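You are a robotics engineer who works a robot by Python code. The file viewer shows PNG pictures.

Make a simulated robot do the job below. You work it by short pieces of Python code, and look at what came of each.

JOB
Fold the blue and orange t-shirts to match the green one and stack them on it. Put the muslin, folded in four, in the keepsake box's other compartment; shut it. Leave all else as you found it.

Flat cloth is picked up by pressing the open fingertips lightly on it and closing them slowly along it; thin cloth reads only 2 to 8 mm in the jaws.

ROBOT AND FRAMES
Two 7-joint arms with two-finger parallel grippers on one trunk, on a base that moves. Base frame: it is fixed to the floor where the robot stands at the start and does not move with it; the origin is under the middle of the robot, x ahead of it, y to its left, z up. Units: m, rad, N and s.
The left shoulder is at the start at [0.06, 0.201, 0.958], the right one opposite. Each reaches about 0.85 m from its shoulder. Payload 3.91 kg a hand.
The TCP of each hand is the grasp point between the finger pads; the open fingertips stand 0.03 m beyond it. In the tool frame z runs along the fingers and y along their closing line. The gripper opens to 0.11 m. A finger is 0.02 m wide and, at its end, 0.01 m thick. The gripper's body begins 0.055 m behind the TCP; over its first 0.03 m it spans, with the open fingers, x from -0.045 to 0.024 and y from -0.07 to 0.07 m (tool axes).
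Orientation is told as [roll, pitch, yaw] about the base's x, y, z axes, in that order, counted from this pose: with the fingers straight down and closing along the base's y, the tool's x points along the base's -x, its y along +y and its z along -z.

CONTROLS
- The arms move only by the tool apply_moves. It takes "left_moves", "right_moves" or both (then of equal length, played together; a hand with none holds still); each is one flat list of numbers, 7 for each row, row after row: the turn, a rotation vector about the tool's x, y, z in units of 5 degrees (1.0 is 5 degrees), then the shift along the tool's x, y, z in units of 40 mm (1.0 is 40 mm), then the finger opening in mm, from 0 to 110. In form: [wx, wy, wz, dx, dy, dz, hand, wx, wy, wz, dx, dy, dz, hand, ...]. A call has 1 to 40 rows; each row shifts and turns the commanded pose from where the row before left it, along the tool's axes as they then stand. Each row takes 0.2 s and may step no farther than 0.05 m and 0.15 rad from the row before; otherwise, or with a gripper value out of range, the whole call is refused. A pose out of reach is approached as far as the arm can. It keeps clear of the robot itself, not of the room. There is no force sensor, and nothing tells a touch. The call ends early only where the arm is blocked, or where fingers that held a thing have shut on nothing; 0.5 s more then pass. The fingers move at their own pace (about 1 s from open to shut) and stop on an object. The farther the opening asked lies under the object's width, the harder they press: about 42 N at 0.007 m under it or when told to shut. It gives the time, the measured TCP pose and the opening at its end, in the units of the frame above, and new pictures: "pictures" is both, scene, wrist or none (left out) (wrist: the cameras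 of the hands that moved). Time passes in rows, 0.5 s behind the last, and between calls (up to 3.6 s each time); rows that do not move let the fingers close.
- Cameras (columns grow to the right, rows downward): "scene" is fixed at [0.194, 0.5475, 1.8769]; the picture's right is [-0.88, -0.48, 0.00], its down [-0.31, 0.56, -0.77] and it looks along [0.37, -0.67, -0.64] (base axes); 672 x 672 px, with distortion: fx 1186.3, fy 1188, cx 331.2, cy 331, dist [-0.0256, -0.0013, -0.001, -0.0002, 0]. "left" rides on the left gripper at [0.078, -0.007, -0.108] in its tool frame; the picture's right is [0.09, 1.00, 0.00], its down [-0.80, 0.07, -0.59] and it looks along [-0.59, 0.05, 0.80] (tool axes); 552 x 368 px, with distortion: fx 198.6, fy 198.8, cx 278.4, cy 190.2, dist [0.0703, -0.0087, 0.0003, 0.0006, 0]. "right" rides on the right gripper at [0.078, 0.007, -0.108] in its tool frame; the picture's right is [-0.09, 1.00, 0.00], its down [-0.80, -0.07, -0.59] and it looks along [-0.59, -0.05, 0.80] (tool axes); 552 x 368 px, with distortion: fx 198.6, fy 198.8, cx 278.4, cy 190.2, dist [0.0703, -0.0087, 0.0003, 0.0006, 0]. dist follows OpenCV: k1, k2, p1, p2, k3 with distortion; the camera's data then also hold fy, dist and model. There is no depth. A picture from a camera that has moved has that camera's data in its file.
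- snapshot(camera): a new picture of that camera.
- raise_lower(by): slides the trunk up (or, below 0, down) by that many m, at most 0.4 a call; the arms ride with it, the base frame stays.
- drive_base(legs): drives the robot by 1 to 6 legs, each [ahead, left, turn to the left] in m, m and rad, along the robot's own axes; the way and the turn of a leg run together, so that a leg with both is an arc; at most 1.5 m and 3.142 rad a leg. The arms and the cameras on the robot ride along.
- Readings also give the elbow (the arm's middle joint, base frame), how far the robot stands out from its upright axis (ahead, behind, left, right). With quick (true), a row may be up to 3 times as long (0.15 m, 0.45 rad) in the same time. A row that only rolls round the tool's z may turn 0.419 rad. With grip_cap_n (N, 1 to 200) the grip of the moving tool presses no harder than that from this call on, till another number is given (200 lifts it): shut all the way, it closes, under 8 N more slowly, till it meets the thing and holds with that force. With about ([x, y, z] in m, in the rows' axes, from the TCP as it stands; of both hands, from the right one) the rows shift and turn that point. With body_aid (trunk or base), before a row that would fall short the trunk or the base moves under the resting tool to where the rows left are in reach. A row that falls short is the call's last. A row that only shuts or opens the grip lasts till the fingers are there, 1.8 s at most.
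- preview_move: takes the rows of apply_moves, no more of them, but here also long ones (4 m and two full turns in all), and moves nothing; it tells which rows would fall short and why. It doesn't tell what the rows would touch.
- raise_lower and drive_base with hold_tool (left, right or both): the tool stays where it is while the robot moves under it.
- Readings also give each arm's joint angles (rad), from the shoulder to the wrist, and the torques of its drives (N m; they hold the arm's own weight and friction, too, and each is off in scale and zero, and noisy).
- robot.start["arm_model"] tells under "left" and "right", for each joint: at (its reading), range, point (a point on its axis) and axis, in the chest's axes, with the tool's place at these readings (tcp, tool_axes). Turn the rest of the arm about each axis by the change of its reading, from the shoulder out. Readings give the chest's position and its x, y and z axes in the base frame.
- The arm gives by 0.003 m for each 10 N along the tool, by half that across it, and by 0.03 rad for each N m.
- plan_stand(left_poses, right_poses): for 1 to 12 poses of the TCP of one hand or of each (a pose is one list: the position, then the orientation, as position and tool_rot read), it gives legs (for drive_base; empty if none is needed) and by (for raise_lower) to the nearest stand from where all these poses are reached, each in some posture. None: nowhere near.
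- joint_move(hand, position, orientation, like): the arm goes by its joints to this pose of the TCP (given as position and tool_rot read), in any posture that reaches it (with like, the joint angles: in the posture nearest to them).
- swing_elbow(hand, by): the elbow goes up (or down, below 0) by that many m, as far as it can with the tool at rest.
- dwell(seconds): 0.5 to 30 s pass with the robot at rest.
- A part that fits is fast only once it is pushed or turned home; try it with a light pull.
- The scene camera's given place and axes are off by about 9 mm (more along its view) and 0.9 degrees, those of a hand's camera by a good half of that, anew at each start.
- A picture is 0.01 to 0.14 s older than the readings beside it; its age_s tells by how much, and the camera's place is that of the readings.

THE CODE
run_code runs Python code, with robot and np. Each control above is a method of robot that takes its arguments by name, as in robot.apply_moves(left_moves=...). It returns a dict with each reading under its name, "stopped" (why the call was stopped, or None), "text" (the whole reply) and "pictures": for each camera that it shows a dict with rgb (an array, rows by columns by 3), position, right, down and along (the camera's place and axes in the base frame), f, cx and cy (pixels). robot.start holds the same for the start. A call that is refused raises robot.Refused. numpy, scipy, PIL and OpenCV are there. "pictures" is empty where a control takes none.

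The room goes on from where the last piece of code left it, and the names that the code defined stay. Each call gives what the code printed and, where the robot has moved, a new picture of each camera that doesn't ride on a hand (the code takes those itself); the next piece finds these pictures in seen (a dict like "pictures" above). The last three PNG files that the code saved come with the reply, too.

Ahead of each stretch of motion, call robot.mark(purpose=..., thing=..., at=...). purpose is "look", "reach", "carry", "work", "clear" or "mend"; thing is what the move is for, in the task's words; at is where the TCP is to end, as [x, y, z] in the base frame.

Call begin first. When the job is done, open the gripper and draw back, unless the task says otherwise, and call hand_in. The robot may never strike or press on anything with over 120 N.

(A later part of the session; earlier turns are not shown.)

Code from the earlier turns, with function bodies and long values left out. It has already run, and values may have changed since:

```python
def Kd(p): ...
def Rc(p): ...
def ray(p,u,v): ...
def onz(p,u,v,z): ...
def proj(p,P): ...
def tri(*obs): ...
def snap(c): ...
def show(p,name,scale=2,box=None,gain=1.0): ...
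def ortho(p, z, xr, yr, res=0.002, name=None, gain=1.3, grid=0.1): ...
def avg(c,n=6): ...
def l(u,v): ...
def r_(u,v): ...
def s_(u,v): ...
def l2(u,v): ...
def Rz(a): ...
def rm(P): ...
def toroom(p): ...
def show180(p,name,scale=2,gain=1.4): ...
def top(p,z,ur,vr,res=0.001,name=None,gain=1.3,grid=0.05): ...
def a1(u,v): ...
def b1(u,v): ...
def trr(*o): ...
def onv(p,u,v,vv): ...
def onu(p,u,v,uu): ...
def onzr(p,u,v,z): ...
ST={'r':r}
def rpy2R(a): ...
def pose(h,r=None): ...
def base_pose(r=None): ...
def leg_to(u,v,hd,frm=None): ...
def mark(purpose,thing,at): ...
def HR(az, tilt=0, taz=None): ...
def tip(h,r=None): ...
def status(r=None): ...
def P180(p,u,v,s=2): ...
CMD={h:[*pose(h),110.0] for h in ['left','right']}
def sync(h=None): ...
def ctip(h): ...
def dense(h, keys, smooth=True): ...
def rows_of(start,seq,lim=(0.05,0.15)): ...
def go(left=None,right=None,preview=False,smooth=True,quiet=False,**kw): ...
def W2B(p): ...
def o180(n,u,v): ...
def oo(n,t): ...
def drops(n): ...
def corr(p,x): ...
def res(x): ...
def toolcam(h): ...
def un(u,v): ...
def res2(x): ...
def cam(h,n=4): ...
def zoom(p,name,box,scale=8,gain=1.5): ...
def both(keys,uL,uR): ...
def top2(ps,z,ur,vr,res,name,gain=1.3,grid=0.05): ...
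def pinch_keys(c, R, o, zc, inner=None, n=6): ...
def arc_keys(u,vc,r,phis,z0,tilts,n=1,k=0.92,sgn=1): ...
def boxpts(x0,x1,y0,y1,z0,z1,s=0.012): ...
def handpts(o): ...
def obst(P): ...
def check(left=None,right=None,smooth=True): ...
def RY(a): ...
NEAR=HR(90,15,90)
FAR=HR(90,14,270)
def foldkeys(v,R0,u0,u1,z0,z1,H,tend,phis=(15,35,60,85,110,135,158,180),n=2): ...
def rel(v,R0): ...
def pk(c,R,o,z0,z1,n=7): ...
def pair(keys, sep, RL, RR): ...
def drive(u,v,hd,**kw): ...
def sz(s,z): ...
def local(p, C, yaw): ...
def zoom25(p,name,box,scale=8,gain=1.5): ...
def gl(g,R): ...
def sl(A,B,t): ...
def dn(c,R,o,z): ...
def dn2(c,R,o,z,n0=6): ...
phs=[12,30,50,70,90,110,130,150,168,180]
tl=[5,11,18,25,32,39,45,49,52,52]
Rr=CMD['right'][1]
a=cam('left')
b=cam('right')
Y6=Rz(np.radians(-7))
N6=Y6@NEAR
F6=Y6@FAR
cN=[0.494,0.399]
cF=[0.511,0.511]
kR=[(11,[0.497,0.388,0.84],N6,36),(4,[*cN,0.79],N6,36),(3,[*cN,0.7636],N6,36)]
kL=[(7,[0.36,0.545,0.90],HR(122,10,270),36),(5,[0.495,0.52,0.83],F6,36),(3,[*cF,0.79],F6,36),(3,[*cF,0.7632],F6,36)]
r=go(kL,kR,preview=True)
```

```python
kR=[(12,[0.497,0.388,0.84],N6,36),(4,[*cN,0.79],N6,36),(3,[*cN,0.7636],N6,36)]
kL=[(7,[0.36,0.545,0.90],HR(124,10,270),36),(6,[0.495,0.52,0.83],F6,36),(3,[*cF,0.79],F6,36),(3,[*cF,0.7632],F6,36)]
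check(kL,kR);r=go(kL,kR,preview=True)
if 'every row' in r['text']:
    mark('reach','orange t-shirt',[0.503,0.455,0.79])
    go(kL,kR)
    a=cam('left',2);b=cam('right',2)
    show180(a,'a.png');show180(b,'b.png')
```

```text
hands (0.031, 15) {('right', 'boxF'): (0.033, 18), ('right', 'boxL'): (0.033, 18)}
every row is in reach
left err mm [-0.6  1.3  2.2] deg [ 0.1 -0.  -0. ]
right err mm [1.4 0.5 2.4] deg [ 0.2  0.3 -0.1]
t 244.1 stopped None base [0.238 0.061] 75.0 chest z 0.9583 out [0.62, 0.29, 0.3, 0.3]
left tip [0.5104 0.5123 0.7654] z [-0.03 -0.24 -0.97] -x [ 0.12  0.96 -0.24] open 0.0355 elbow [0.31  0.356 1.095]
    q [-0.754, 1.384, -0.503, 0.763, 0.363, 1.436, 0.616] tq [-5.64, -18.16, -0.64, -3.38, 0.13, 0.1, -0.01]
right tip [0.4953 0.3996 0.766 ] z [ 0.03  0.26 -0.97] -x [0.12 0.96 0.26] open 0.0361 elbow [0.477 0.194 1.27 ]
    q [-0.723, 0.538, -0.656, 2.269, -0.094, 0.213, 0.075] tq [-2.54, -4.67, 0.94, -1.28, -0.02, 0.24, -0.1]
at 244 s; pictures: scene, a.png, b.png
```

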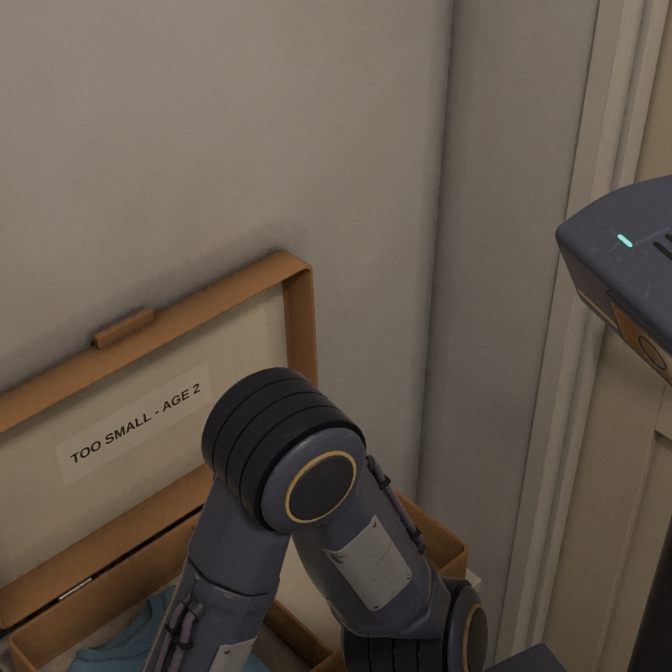

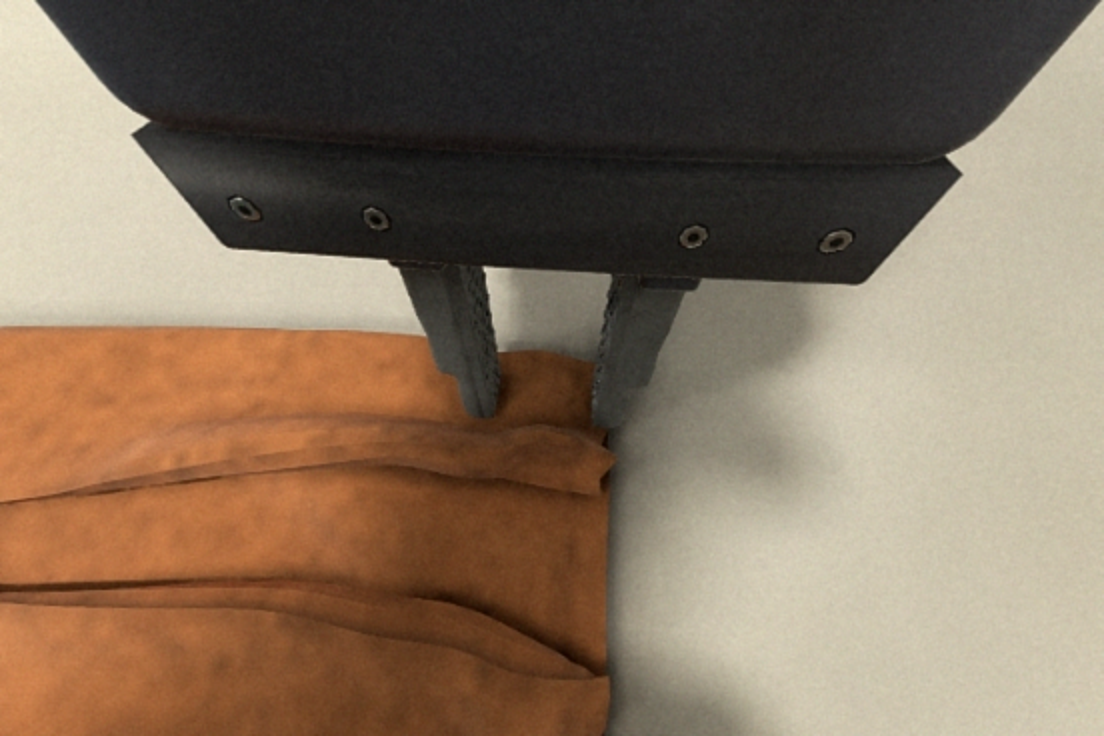

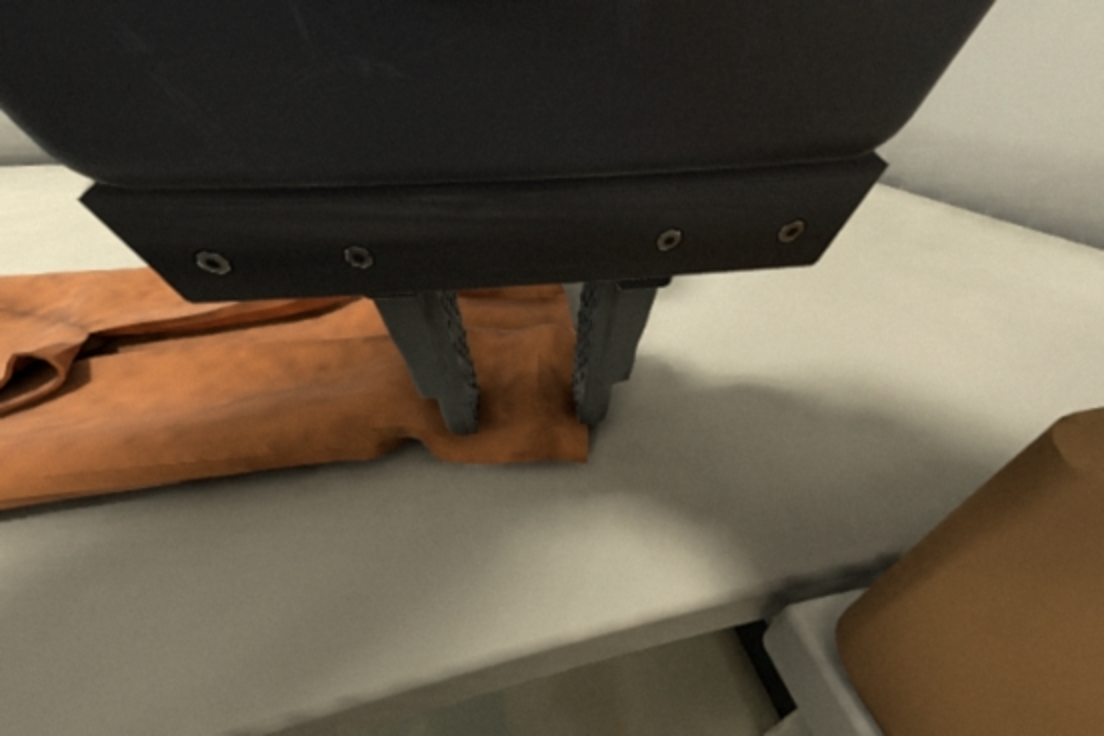

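```python
mark('work','orange t-shirt',[0.19,0.474,0.82])
go(pk(cF,F6,36,0.7632,0.7632,6),pk(cN,N6,36,0.7636,0.7636,6),quiet=True);print(ST['r']['left_opening'],ST['r']['right_opening'])
def fk3(phis,u1,v1,y1=0,u0=0.5025,v0=0.455,H=0.133,z1=0.787):
    c=(u0+u1)/2;r=(u0-u1)/2;out=[]
    for f in phis:
        w=(1-np.cos(np.radians(f)))/2
        out.append((2,[c+r*np.cos(np.radians(f)),v0+(v1-v0)*w,0.765+(z1-0.765)*f/180+H*np.sin(np.radians(f))],-7+(y1+7)*w,28*min(1,f/150),0))
    return pair(out,0.114,FAR,NEAR)
if min(ST['r']['left_opening'],ST['r']['right_opening'])>0.002:
    kL,kR=fk3((15,35,60,85,110),0.197,0.474)
    check(kL,kR);go(kL,kR)
a=cam('left',3);b=cam('right',3)
show180(a,'a.png');show180(b,'b.png')
top2([a,b],0.767,(0.1,0.5),(0.3,0.62),0.0006,'c.png',1.4)
```

```text
0.0042 0.0042
hands (0.032, 0) {('right', 'boxF'): (0.04, 0), ('right', 'boxL'): (0.04, 0)}
left err mm [0.2 1.2 0.1] deg [-0.   0.3 -0.2]
right err mm [-0.2 -0.  -1.1] deg [-0.  -0.  -0.2]
t 251.0 stopped None base [0.238 0.061] 75.0 chest z 0.9581 out [0.55, 0.29, 0.3, 0.29]
left tip [0.2998 0.5258 0.9035] z [ 0.32 -0.26 -0.91] -x [ 0.13  0.97 -0.23] open 0.0042 elbow [0.115 0.326 1.255]
    q [-0.607, 0.623, -0.574, 1.522, 0.403, 1.269, 0.148] tq [-5.37, -13.02, 0.3, -5.54, 0.56, 0.18, 0.05]
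right tip [0.295  0.4107 0.9024] z [ 0.35  0.24 -0.9 ] -x [-0.05  0.97  0.24] open 0.004 elbow [0.312 0.096 1.265]
    q [-1.602, 0.782, -0.829, 1.806, -0.14, 1.019, 0.623] tq [-2.05, -9.63, -1.4, -4.72, -0.54, -0.01, -0.09]
at 251 s; pictures: scene, a.png, b.png, c.png
```

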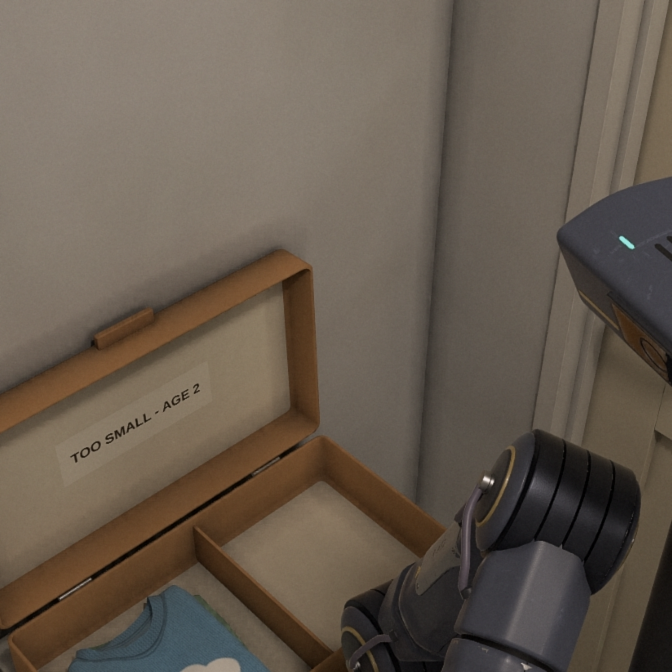

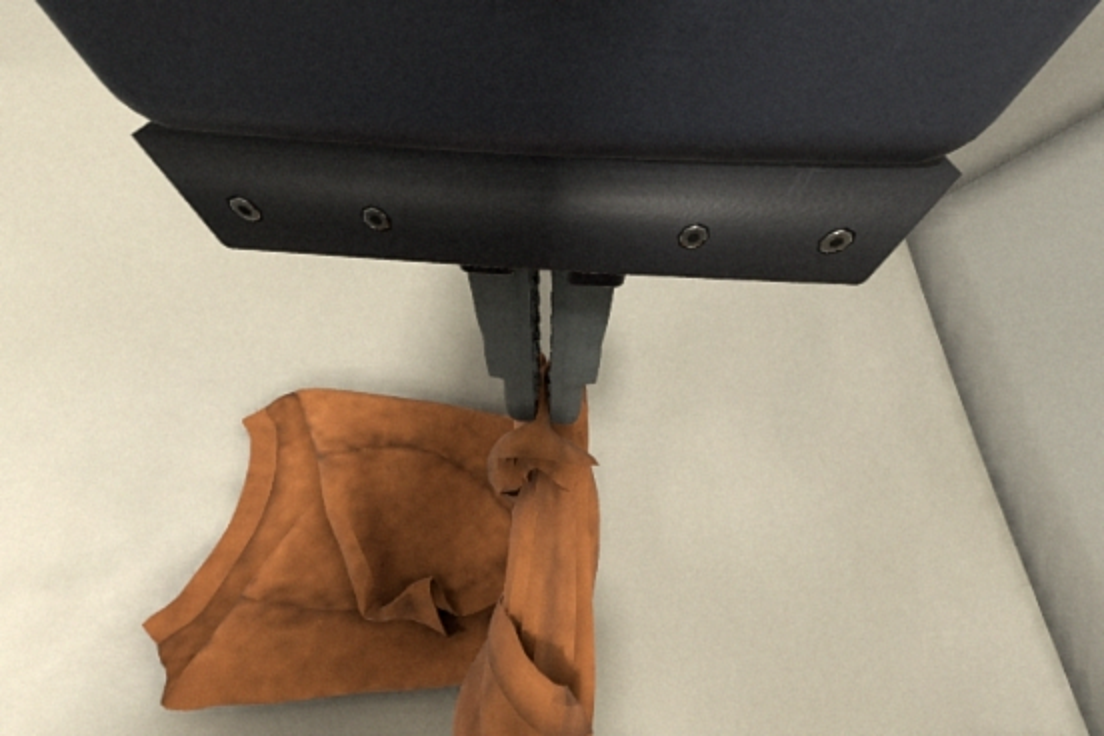

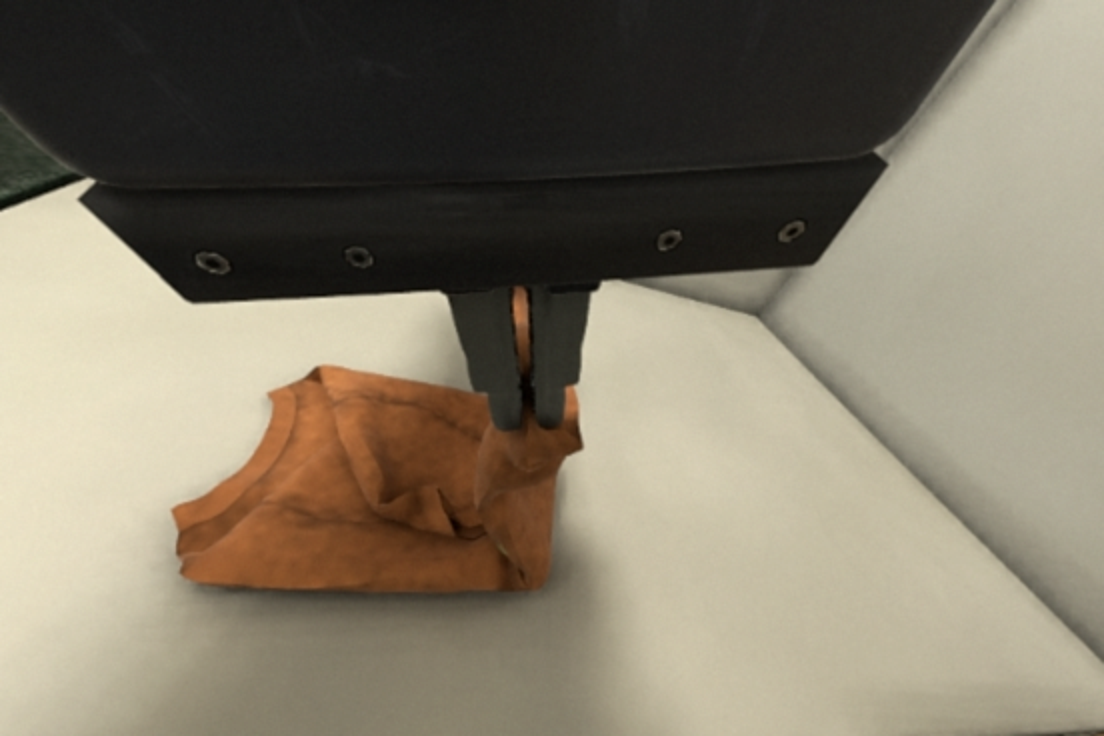

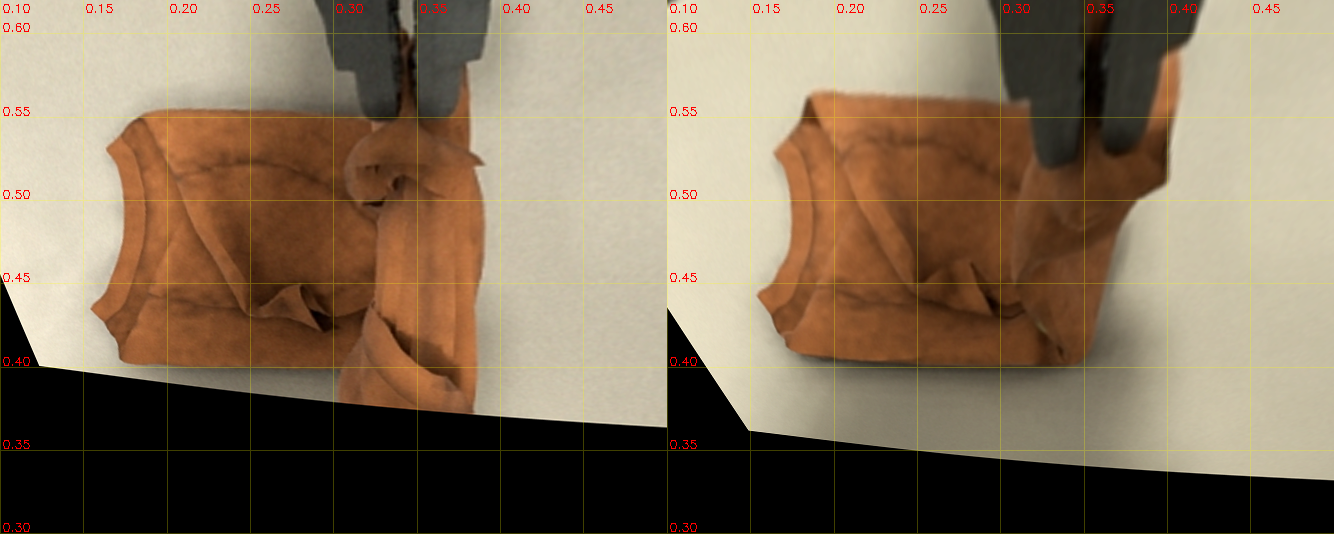

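```python
kL,kR=fk3((135,158,180),0.190,0.479,-1)
check(kL,kR);go(kL,kR,quiet=True)
mark('clear','orange t-shirt',[0.29,0.478,0.92])
ks=[(3,[0.186,0.479,0.788],-1,28,18),(3,[0.170,0.479,0.806],-1,30,22),(2,[0.176,0.479,0.85],-1,22,34),(5,[0.285,0.478,0.89],-1,0,44)]
kL,kR=pair(ks,0.116,FAR,NEAR)
check(kL,kR);go(kL,kR)
a=cam('left');b=cam('right')
show180(b,'b.png')
top2([a,b],0.778,(0.08,0.48),(0.3,0.62),0.0006,'c.png',1.4)
```

```text
hands (0.032, 0) {}
hands (0.033, 0) {}
left err mm [-0.5  0.7 -0.1] deg [0.2 0.3 0.2]
right err mm [ 1.4 -0.5  0.4] deg [-0.3 -0.1  0.1]
t 261.8 stopped None base [0.238 0.061] 75.0 chest z 0.9581 out [0.58, 0.29, 0.29, 0.29]
left tip [0.2854 0.5368 0.8899] z [-0.01 -0.24 -0.97] -x [ 0.01  0.97 -0.24] open 0.0449 elbow [0.092 0.373 1.228]
    q [-0.337, 0.686, -0.017, 1.377, -0.187, 1.4, 0.677] tq [-5.73, -16.07, 2.2, -5.01, 0.33, 0.12, 0.0]
right tip [0.2855 0.4194 0.8904] z [ 0.01  0.25 -0.97] -x [0.01 0.97 0.25] open 0.0423 elbow [0.395 0.12  1.288]
    q [-1.361, 0.562, -0.641, 1.927, -0.079, 0.771, 0.557] tq [-2.87, -7.77, -0.07, -5.75, -0.27, -0.2, 0.02]
at 262 s; pictures: scene, b.png, c.png
```

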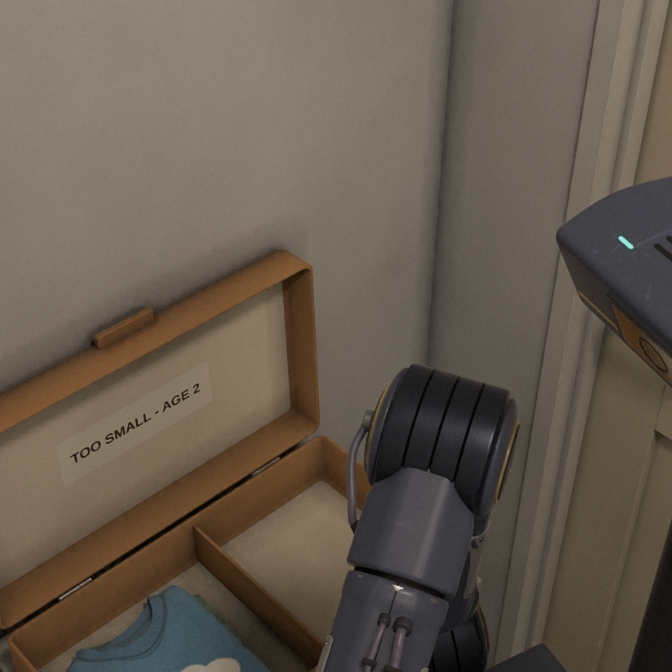

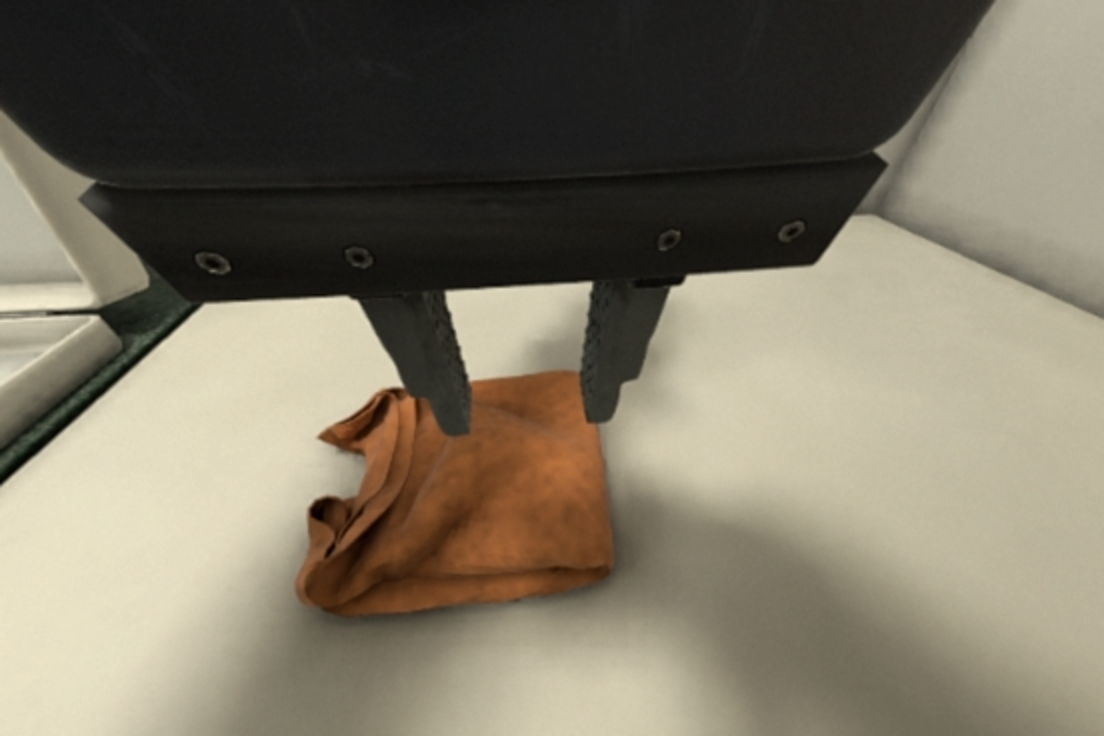

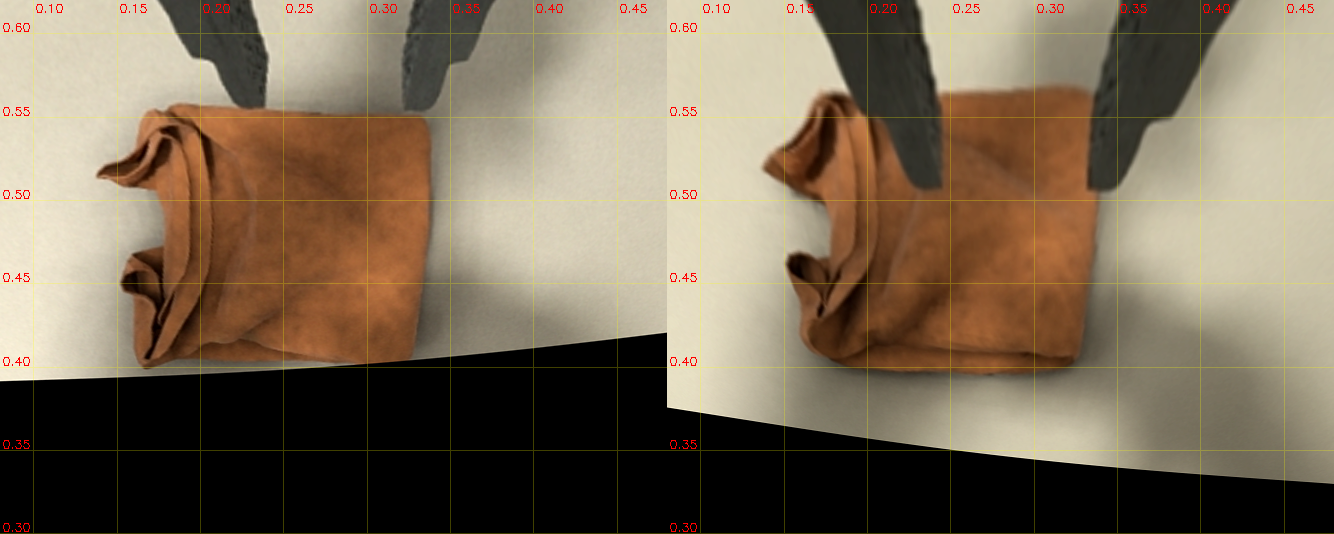

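```python
mark('reach','orange t-shirt',[0.317,0.477,0.797])
c=[0.3168,0.477]
ks=[(4,[0.317,0.477,0.812],-4.5,-5,44),(4,[*c,0.7655],-4.5,-5,44),(1,[*c,0.7655],-4.5,-5,44),(7,[*c,0.7662],-4.5,-5,6),(1,[*c,0.7662],-4.5,-5,0),(2,[*c,0.7662],-4.5,-5,0)]
kL,kR=pair(ks,0.113,FAR,NEAR)
check(kL,kR);go(kL,kR)
a=cam('left',2);b=cam('right',2)
show180(a,'a.png');show180(b,'b.png')
```

```text
hands (0.031, 2) {}
left err mm [0.  1.6 0.5] deg [-0.   0.5  0.3]
right err mm [ 1.6 -0.5  2.3] deg [ 0.1  0.4 -0. ]
t 274.0 stopped None base [0.238 0.061] 75.0 chest z 0.9582 out [0.6, 0.29, 0.29, 0.3]
left tip [0.3211 0.5349 0.7667] z [-0.11 -0.24 -0.97] -x [ 0.05  0.97 -0.24] open 0.0079 elbow [0.157 0.416 1.172]
    q [-0.368, 0.969, -0.047, 1.36, -0.25, 1.208, 0.717] tq [-5.35, -16.38, 1.02, -3.69, -0.01, 0.15, 0.03]
right tip [0.3137 0.4203 0.7686] z [-0.07  0.27 -0.96] -x [0.1  0.96 0.26] open 0.0086 elbow [0.38  0.201 1.261]
    q [-1.066, 0.744, -0.487, 2.129, 0.037, 0.272, 0.452] tq [-2.96, -8.06, 0.09, -1.9, -0.15, 0.09, -0.08]
at 274 s; pictures: scene, a.png, b.png
```

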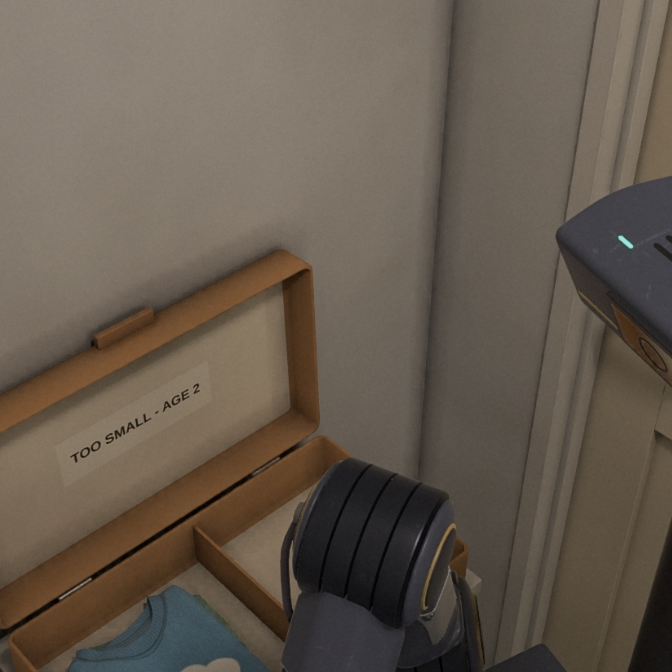

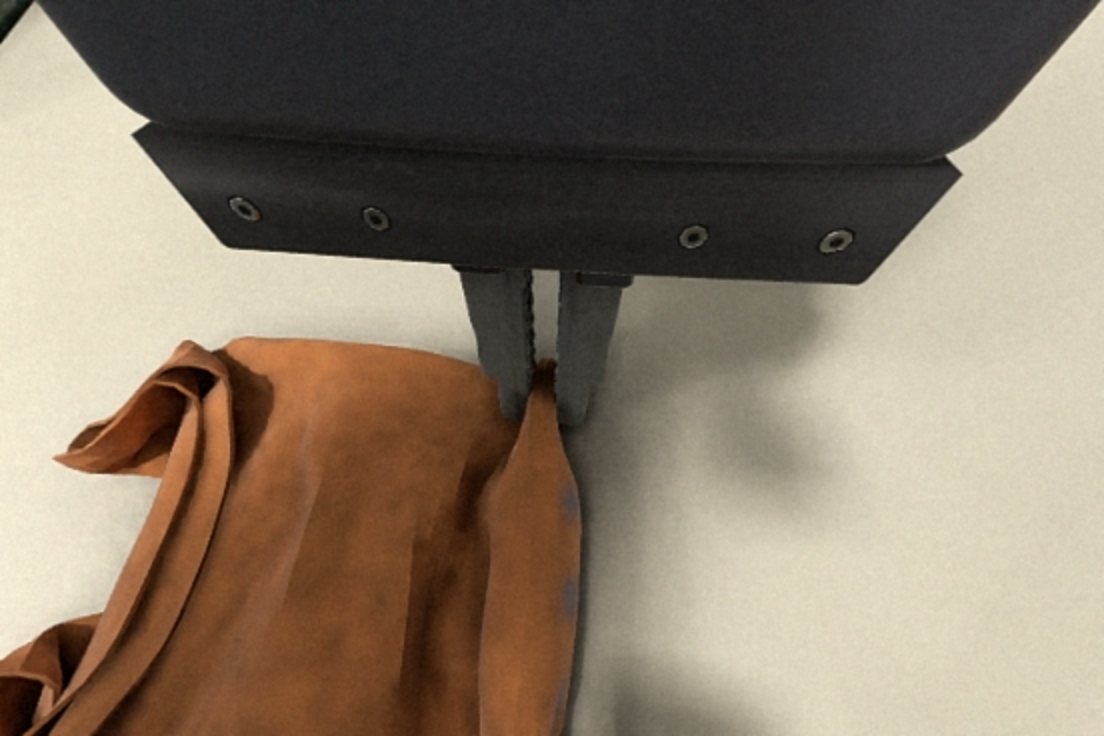

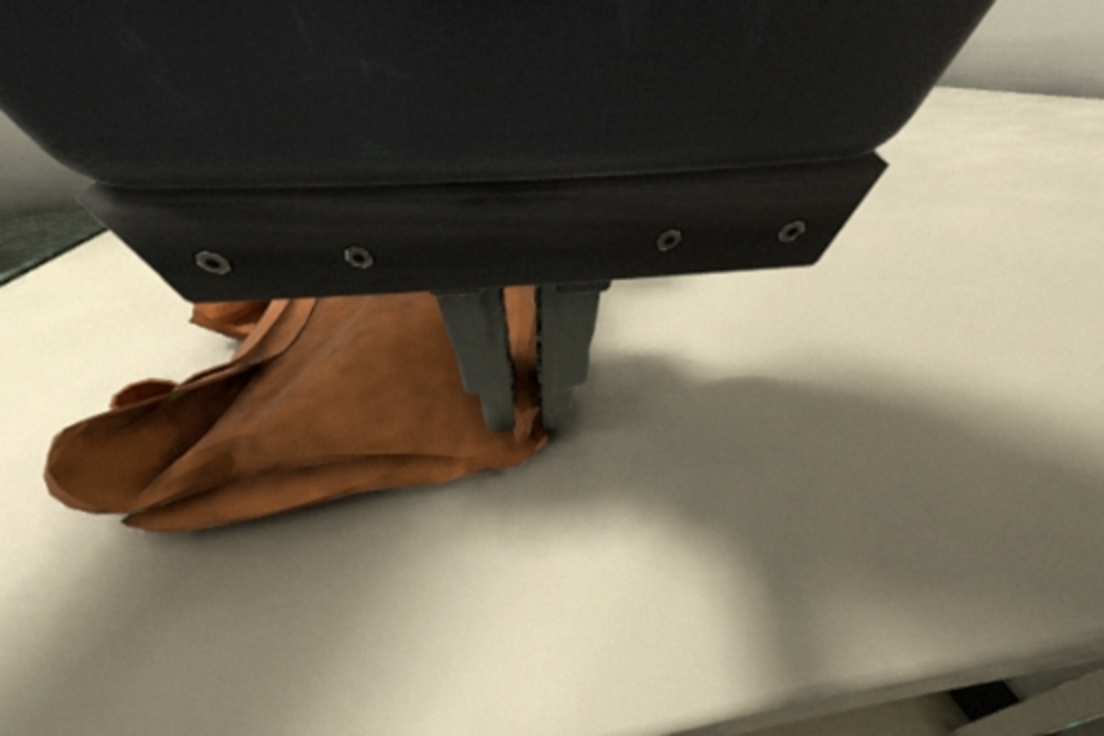

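```python
ks=[(2,[0.313,0.477,0.795],-4.5,-4,0),(3,[0.288,0.479,0.875],-4.5,-2,0),(3,[0.255,0.482,0.965],-4,0,0),(2,[0.258,0.49,1.005],2,2,0)]+[(1,[0.258+0.062*t,0.49+0.057*t,1.005+0.055*t],2+57.4*t,2+18*t,0) for t in np.linspace(0,1,11)[1:]]
kL,kR=pair(ks,0.114,FAR,NEAR)
check(kL,kR);r=go(kL,kR,preview=True)
if 'every row' in r['text']:
    mark('carry','orange t-shirt',[0.32,0.547,1.09])
    go(kL,kR)
    a=cam('left',2);b=cam('right',2)
    show180(a,'a.png');show180(b,'b.png')
```

```text
hands (0.032, 0) {}
every row is in reach
left err mm [-0.1  0.8 -0.1] deg [0.  0.1 0. ]
right err mm [ 0.3 -1.1 -0.9] deg [-0.1 -0.1 -0.1]
t 279.2 stopped None base [0.238 0.061] 75.0 chest z 0.9579 out [0.54, 0.29, 0.34, 0.3]
left tip [0.2708 0.5768 1.0599] z [ 0.37  0.16 -0.91] -x [-0.79  0.56 -0.23] open 0.0073 elbow [0.014 0.274 1.277]
    q [-0.45, 0.284, -0.168, 1.398, -0.044, 1.218, 1.52] tq [-4.0, -9.93, 1.88, -6.56, 0.34, -0.4, 0.05]
right tip [0.3694 0.5169 1.0591] z [-0.05  0.42 -0.91] -x [-0.88  0.42  0.24] open 0.0081 elbow [0.479 0.122 1.29 ]
    q [-1.03, 0.356, -0.476, 1.496, -0.223, 1.093, -0.738] tq [-3.69, -6.93, 1.3, -6.55, -0.31, -0.49, -0.06]
at 279 s; pictures: scene, a.png, b.png
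```

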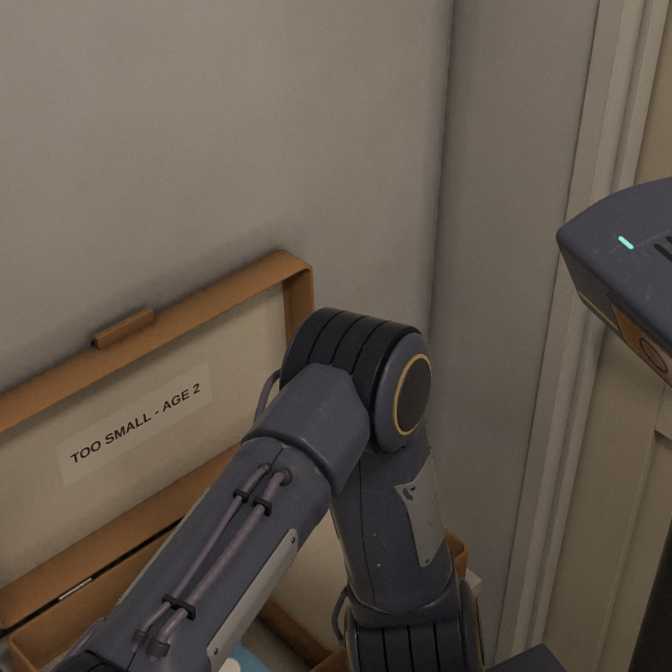

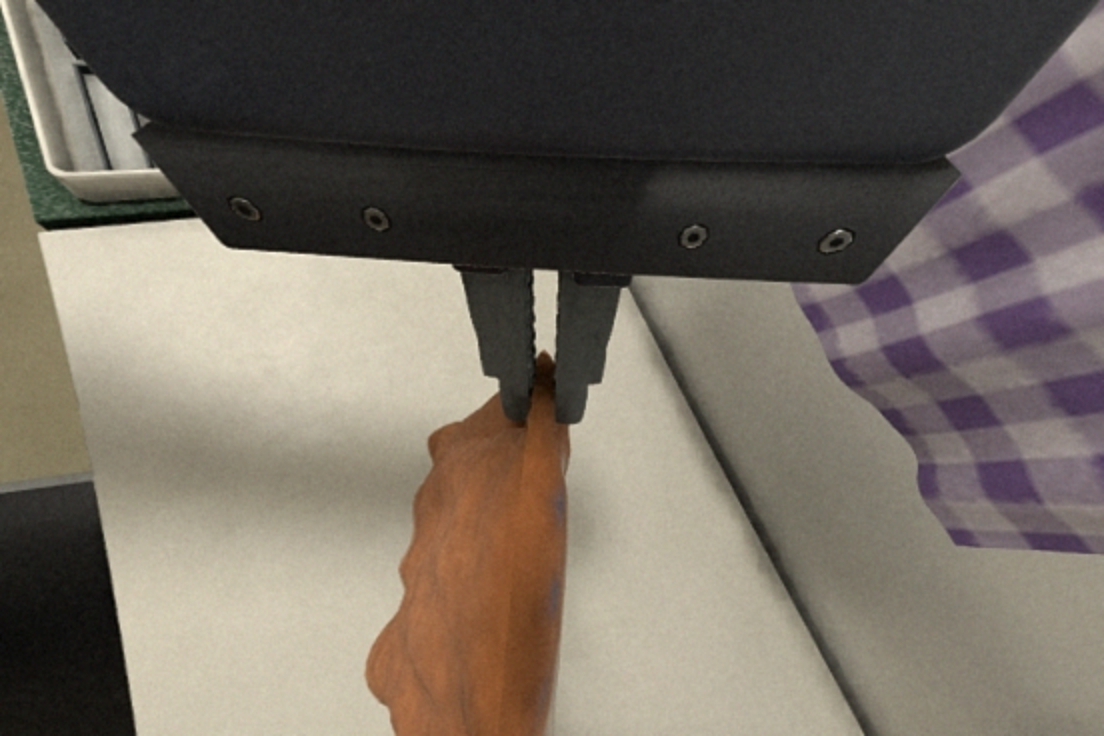

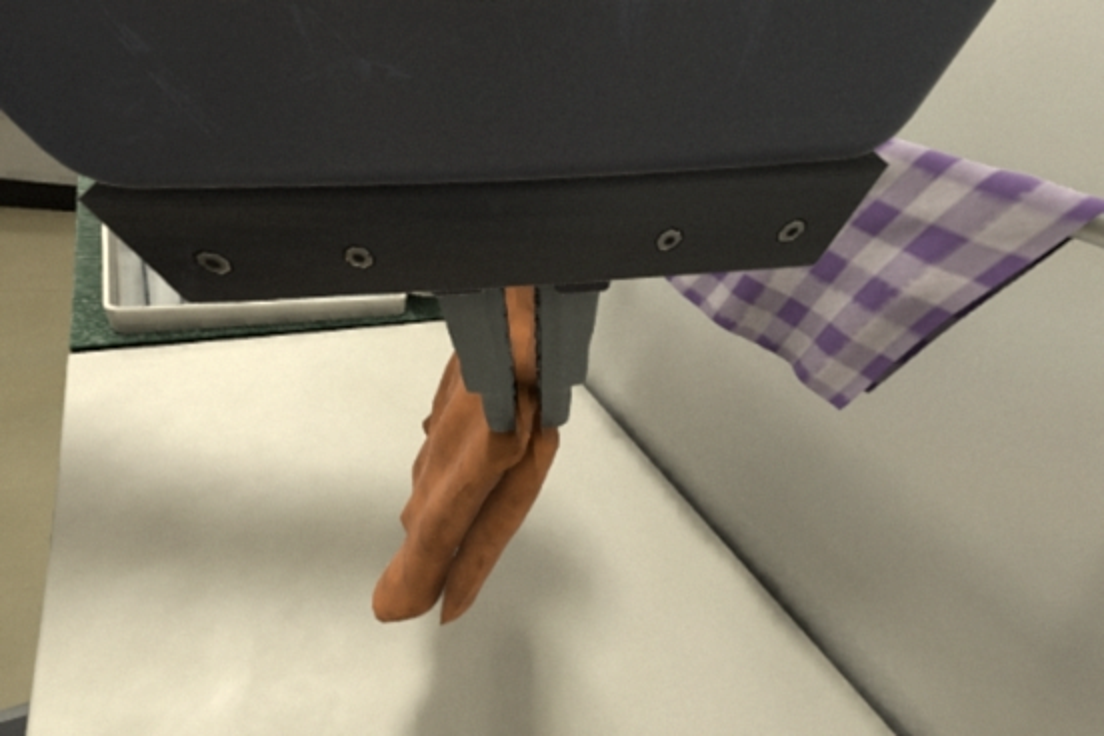

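```python
status()
import inspect
print(tip('left'), tip('right'))
```

```text
t 279.2 stopped None base [0.238 0.061] 75.0 chest z 0.9579 out [0.54, 0.29, 0.34, 0.3]
left tip [0.2708 0.5768 1.0599] z [ 0.37  0.16 -0.91] -x [-0.79  0.56 -0.23] open 0.0073 elbow [0.014 0.274 1.277]
    q [-0.45, 0.284, -0.168, 1.398, -0.044, 1.218, 1.52] tq [-4.0, -9.93, 1.88, -6.56, 0.34, -0.4, 0.05]
right tip [0.3694 0.5169 1.0591] z [-0.05  0.42 -0.91] -x [-0.88  0.42  0.24] open 0.0081 elbow [0.479 0.122 1.29 ]
    q [-1.03, 0.356, -0.476, 1.496, -0.223, 1.093, -0.738] tq [-3.69, -6.93, 1.3, -6.55, -0.31, -0.49, -0.06]
[0.27077989 0.57681538 1.05992284] [0.3694219  0.51686423 1.05905475]
at 279 s; pictures: none, as the robot has not moved
```

```python
mark('carry','orange t-shirt',[0.65,0.197,1.06])
drive(0.19,0.02,15.6)
a=cam('left',3);b=cam('right',3)
show180(a,'l.png');show180(b,'r.png')
```

```text
t 282.3 stopped None base [0.193 0.023] 15.4 chest z 0.9579 out [0.54, 0.29, 0.34, 0.3]
left tip [0.6507 0.2552 1.0598] z [ 0.33 -0.24 -0.91] -x [ 0.08  0.97 -0.23] open 0.0072 elbow [0.259 0.322 1.277]
    q [-0.45, 0.288, -0.168, 1.395, -0.044, 1.218, 1.522] tq [-3.9, -10.47, 1.85, -6.28, 0.36, -0.45, -0.02]
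right tip [0.6486 0.1397 1.0594] z [ 0.33  0.26 -0.91] -x [-0.09  0.97  0.24] open 0.0081 elbow [ 0.365 -0.156  1.29 ]
    q [-1.028, 0.356, -0.475, 1.496, -0.223, 1.093, -0.742] tq [-3.58, -7.08, 1.19, -6.52, -0.23, -0.48, 0.05]
at 283 s; pictures: scene, l.png, r.png
```

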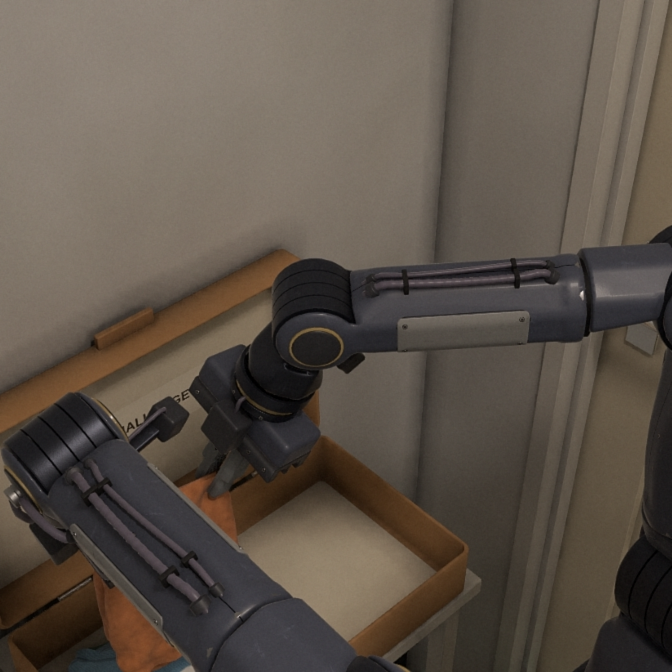

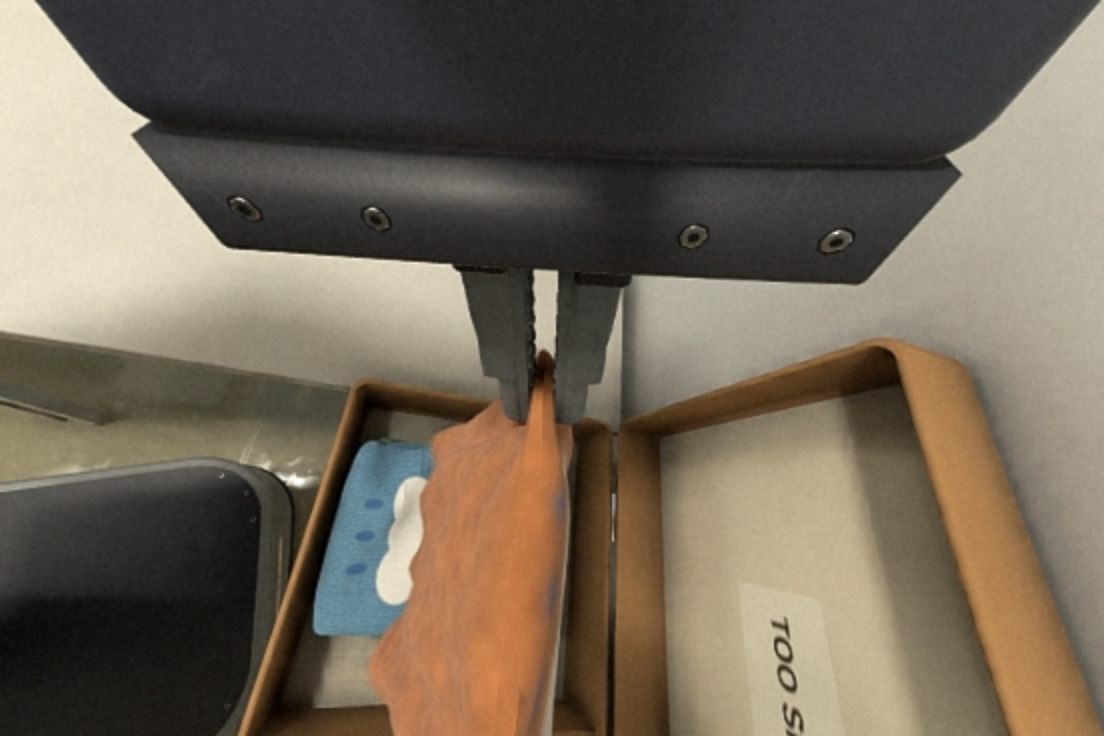

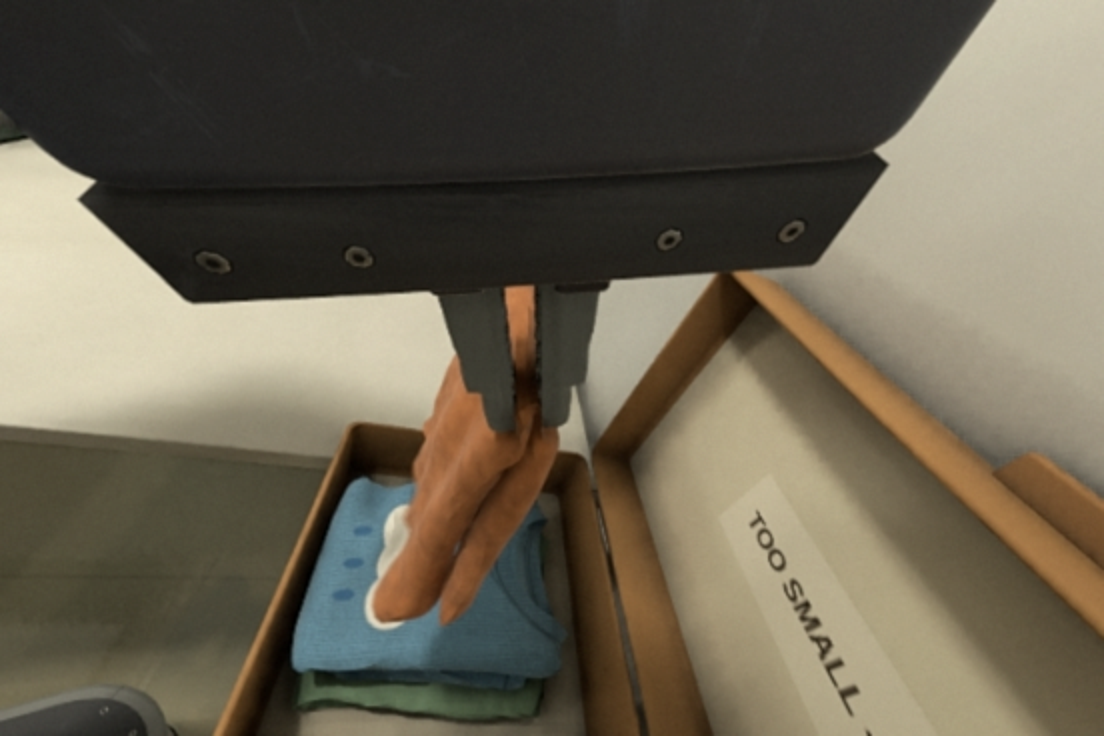

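```python
for v in (0.11,0.12,0.13):
    print(v,'hem',onv(*P180(b,388,620),v).round(3),'collar',onv(*P180(b,447,624),v).round(3))
print('tri hem near', trr(P180(b,380,612),P180(a,372,672)))
print('tri hem far', trr(P180(b,414,470),P180(a,432,440)))
for nm,(x,y) in dict(bl_near_front=(295,668),bl_near_back=(563,672),bl_far_front=(358,480),bl_far_back=(545,515),gr_front=(300,705),gr_back=(535,718)).items():
    print(nm,onzr(*P180(b,x,y),0.80 if nm[0]=='b' else 0.778).round(3))
```

```text
0.11 hem [0.617 0.11  0.942] collar [0.645 0.11  0.938]
0.12 hem [0.618 0.12  0.914] collar [0.649 0.12  0.909]
0.13 hem [0.619 0.13  0.886] collar [0.654 0.13  0.88 ]
tri hem near (array([0.614, 0.129, 0.898]), [0.0001, 0.0001])
tri hem far (array([0.62 , 0.272, 0.828]), [0.0027, 0.0027])
bl_near_front [0.571 0.134 0.8  ]
bl_near_back [0.759 0.128 0.8  ]
bl_far_front [0.57  0.274 0.8  ]
bl_far_back [0.756 0.255 0.8  ]
gr_front [0.579 0.121 0.778]
gr_back [0.742 0.107 0.778]
at 283 s; pictures: none, as the robot has not moved
```

```python
V0=0.197
ks=[(4,(0.728,V0,1.045),0,30,0),(2,(0.75,V0,1.005),0,35,0),(2,(0.775,V0,0.985),0,37,0)]
kL,kR=pair(ks,0.114,FAR,NEAR)
check(kL,kR)
ks2=ks+[(2,(0.775,V0,0.968),0,37,0),(2,(0.745,V0,0.955),0,35,0),(2,(0.705,V0,0.932),0,30,0),(3,(0.655,V0,0.892),0,23,0)]
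kL2,kR2=pair(ks2,0.114,FAR,NEAR)
check(kL2,kR2)
r=go(kL2,kR2,preview=True)
print(CMD['left'][2],CMD['right'][2])
```

```text
hands (0.032, 1) {('left', 'lid'): (0.013, 7), ('right', 'lid'): (0.012, 7)}
hands (0.032, 1) {('left', 'lid'): (0.013, 9), ('right', 'lid'): (0.012, 7)}
every row is in reach
0.0 0.0
at 286 s; pictures: scene
```

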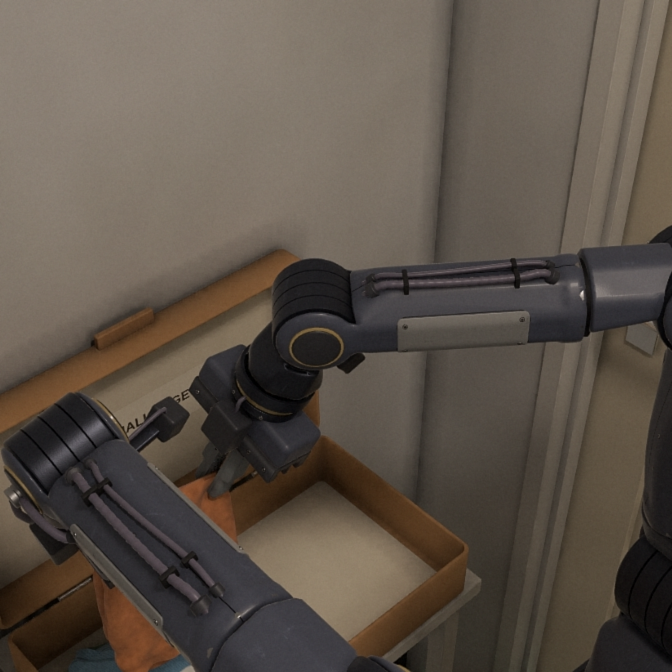

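```python
mark('carry','orange t-shirt',[0.775,V0,0.985])
go(kL,kR)
a=cam('left',3);b=cam('right',3)
show180(a,'l.png');show180(b,'r.png')
```

```text
left err mm [0.3 0.5 0.1] deg [-0.   0.1  0.2]
right err mm [ 0.  -0.   0.7] deg [-0.   0.1 -0.1]
t 288.9 stopped None base [0.193 0.023] 15.4 chest z 0.9579 out [0.64, 0.29, 0.32, 0.3]
left tip [0.7752 0.2546 0.985 ] z [ 0.58 -0.24 -0.78] -x [ 0.14  0.97 -0.19] open 0.0072 elbow [0.336 0.321 1.252]
    q [-0.319, 0.52, -0.119, 1.41, 0.061, 0.681, 1.325] tq [-5.3, -14.61, 2.11, -6.49, 0.33, -0.63, 0.03]
right tip [0.775  0.14   0.9856] z [ 0.58  0.26 -0.77] -x [-0.15  0.97  0.21] open 0.0081 elbow [ 0.407 -0.103  1.275]
    q [-0.855, 0.546, -0.529, 1.569, -0.361, 0.567, -0.791] tq [-4.06, -9.9, 1.26, -6.73, -0.2, -0.84, -0.08]
at 289 s; pictures: scene, l.png, r.png
```

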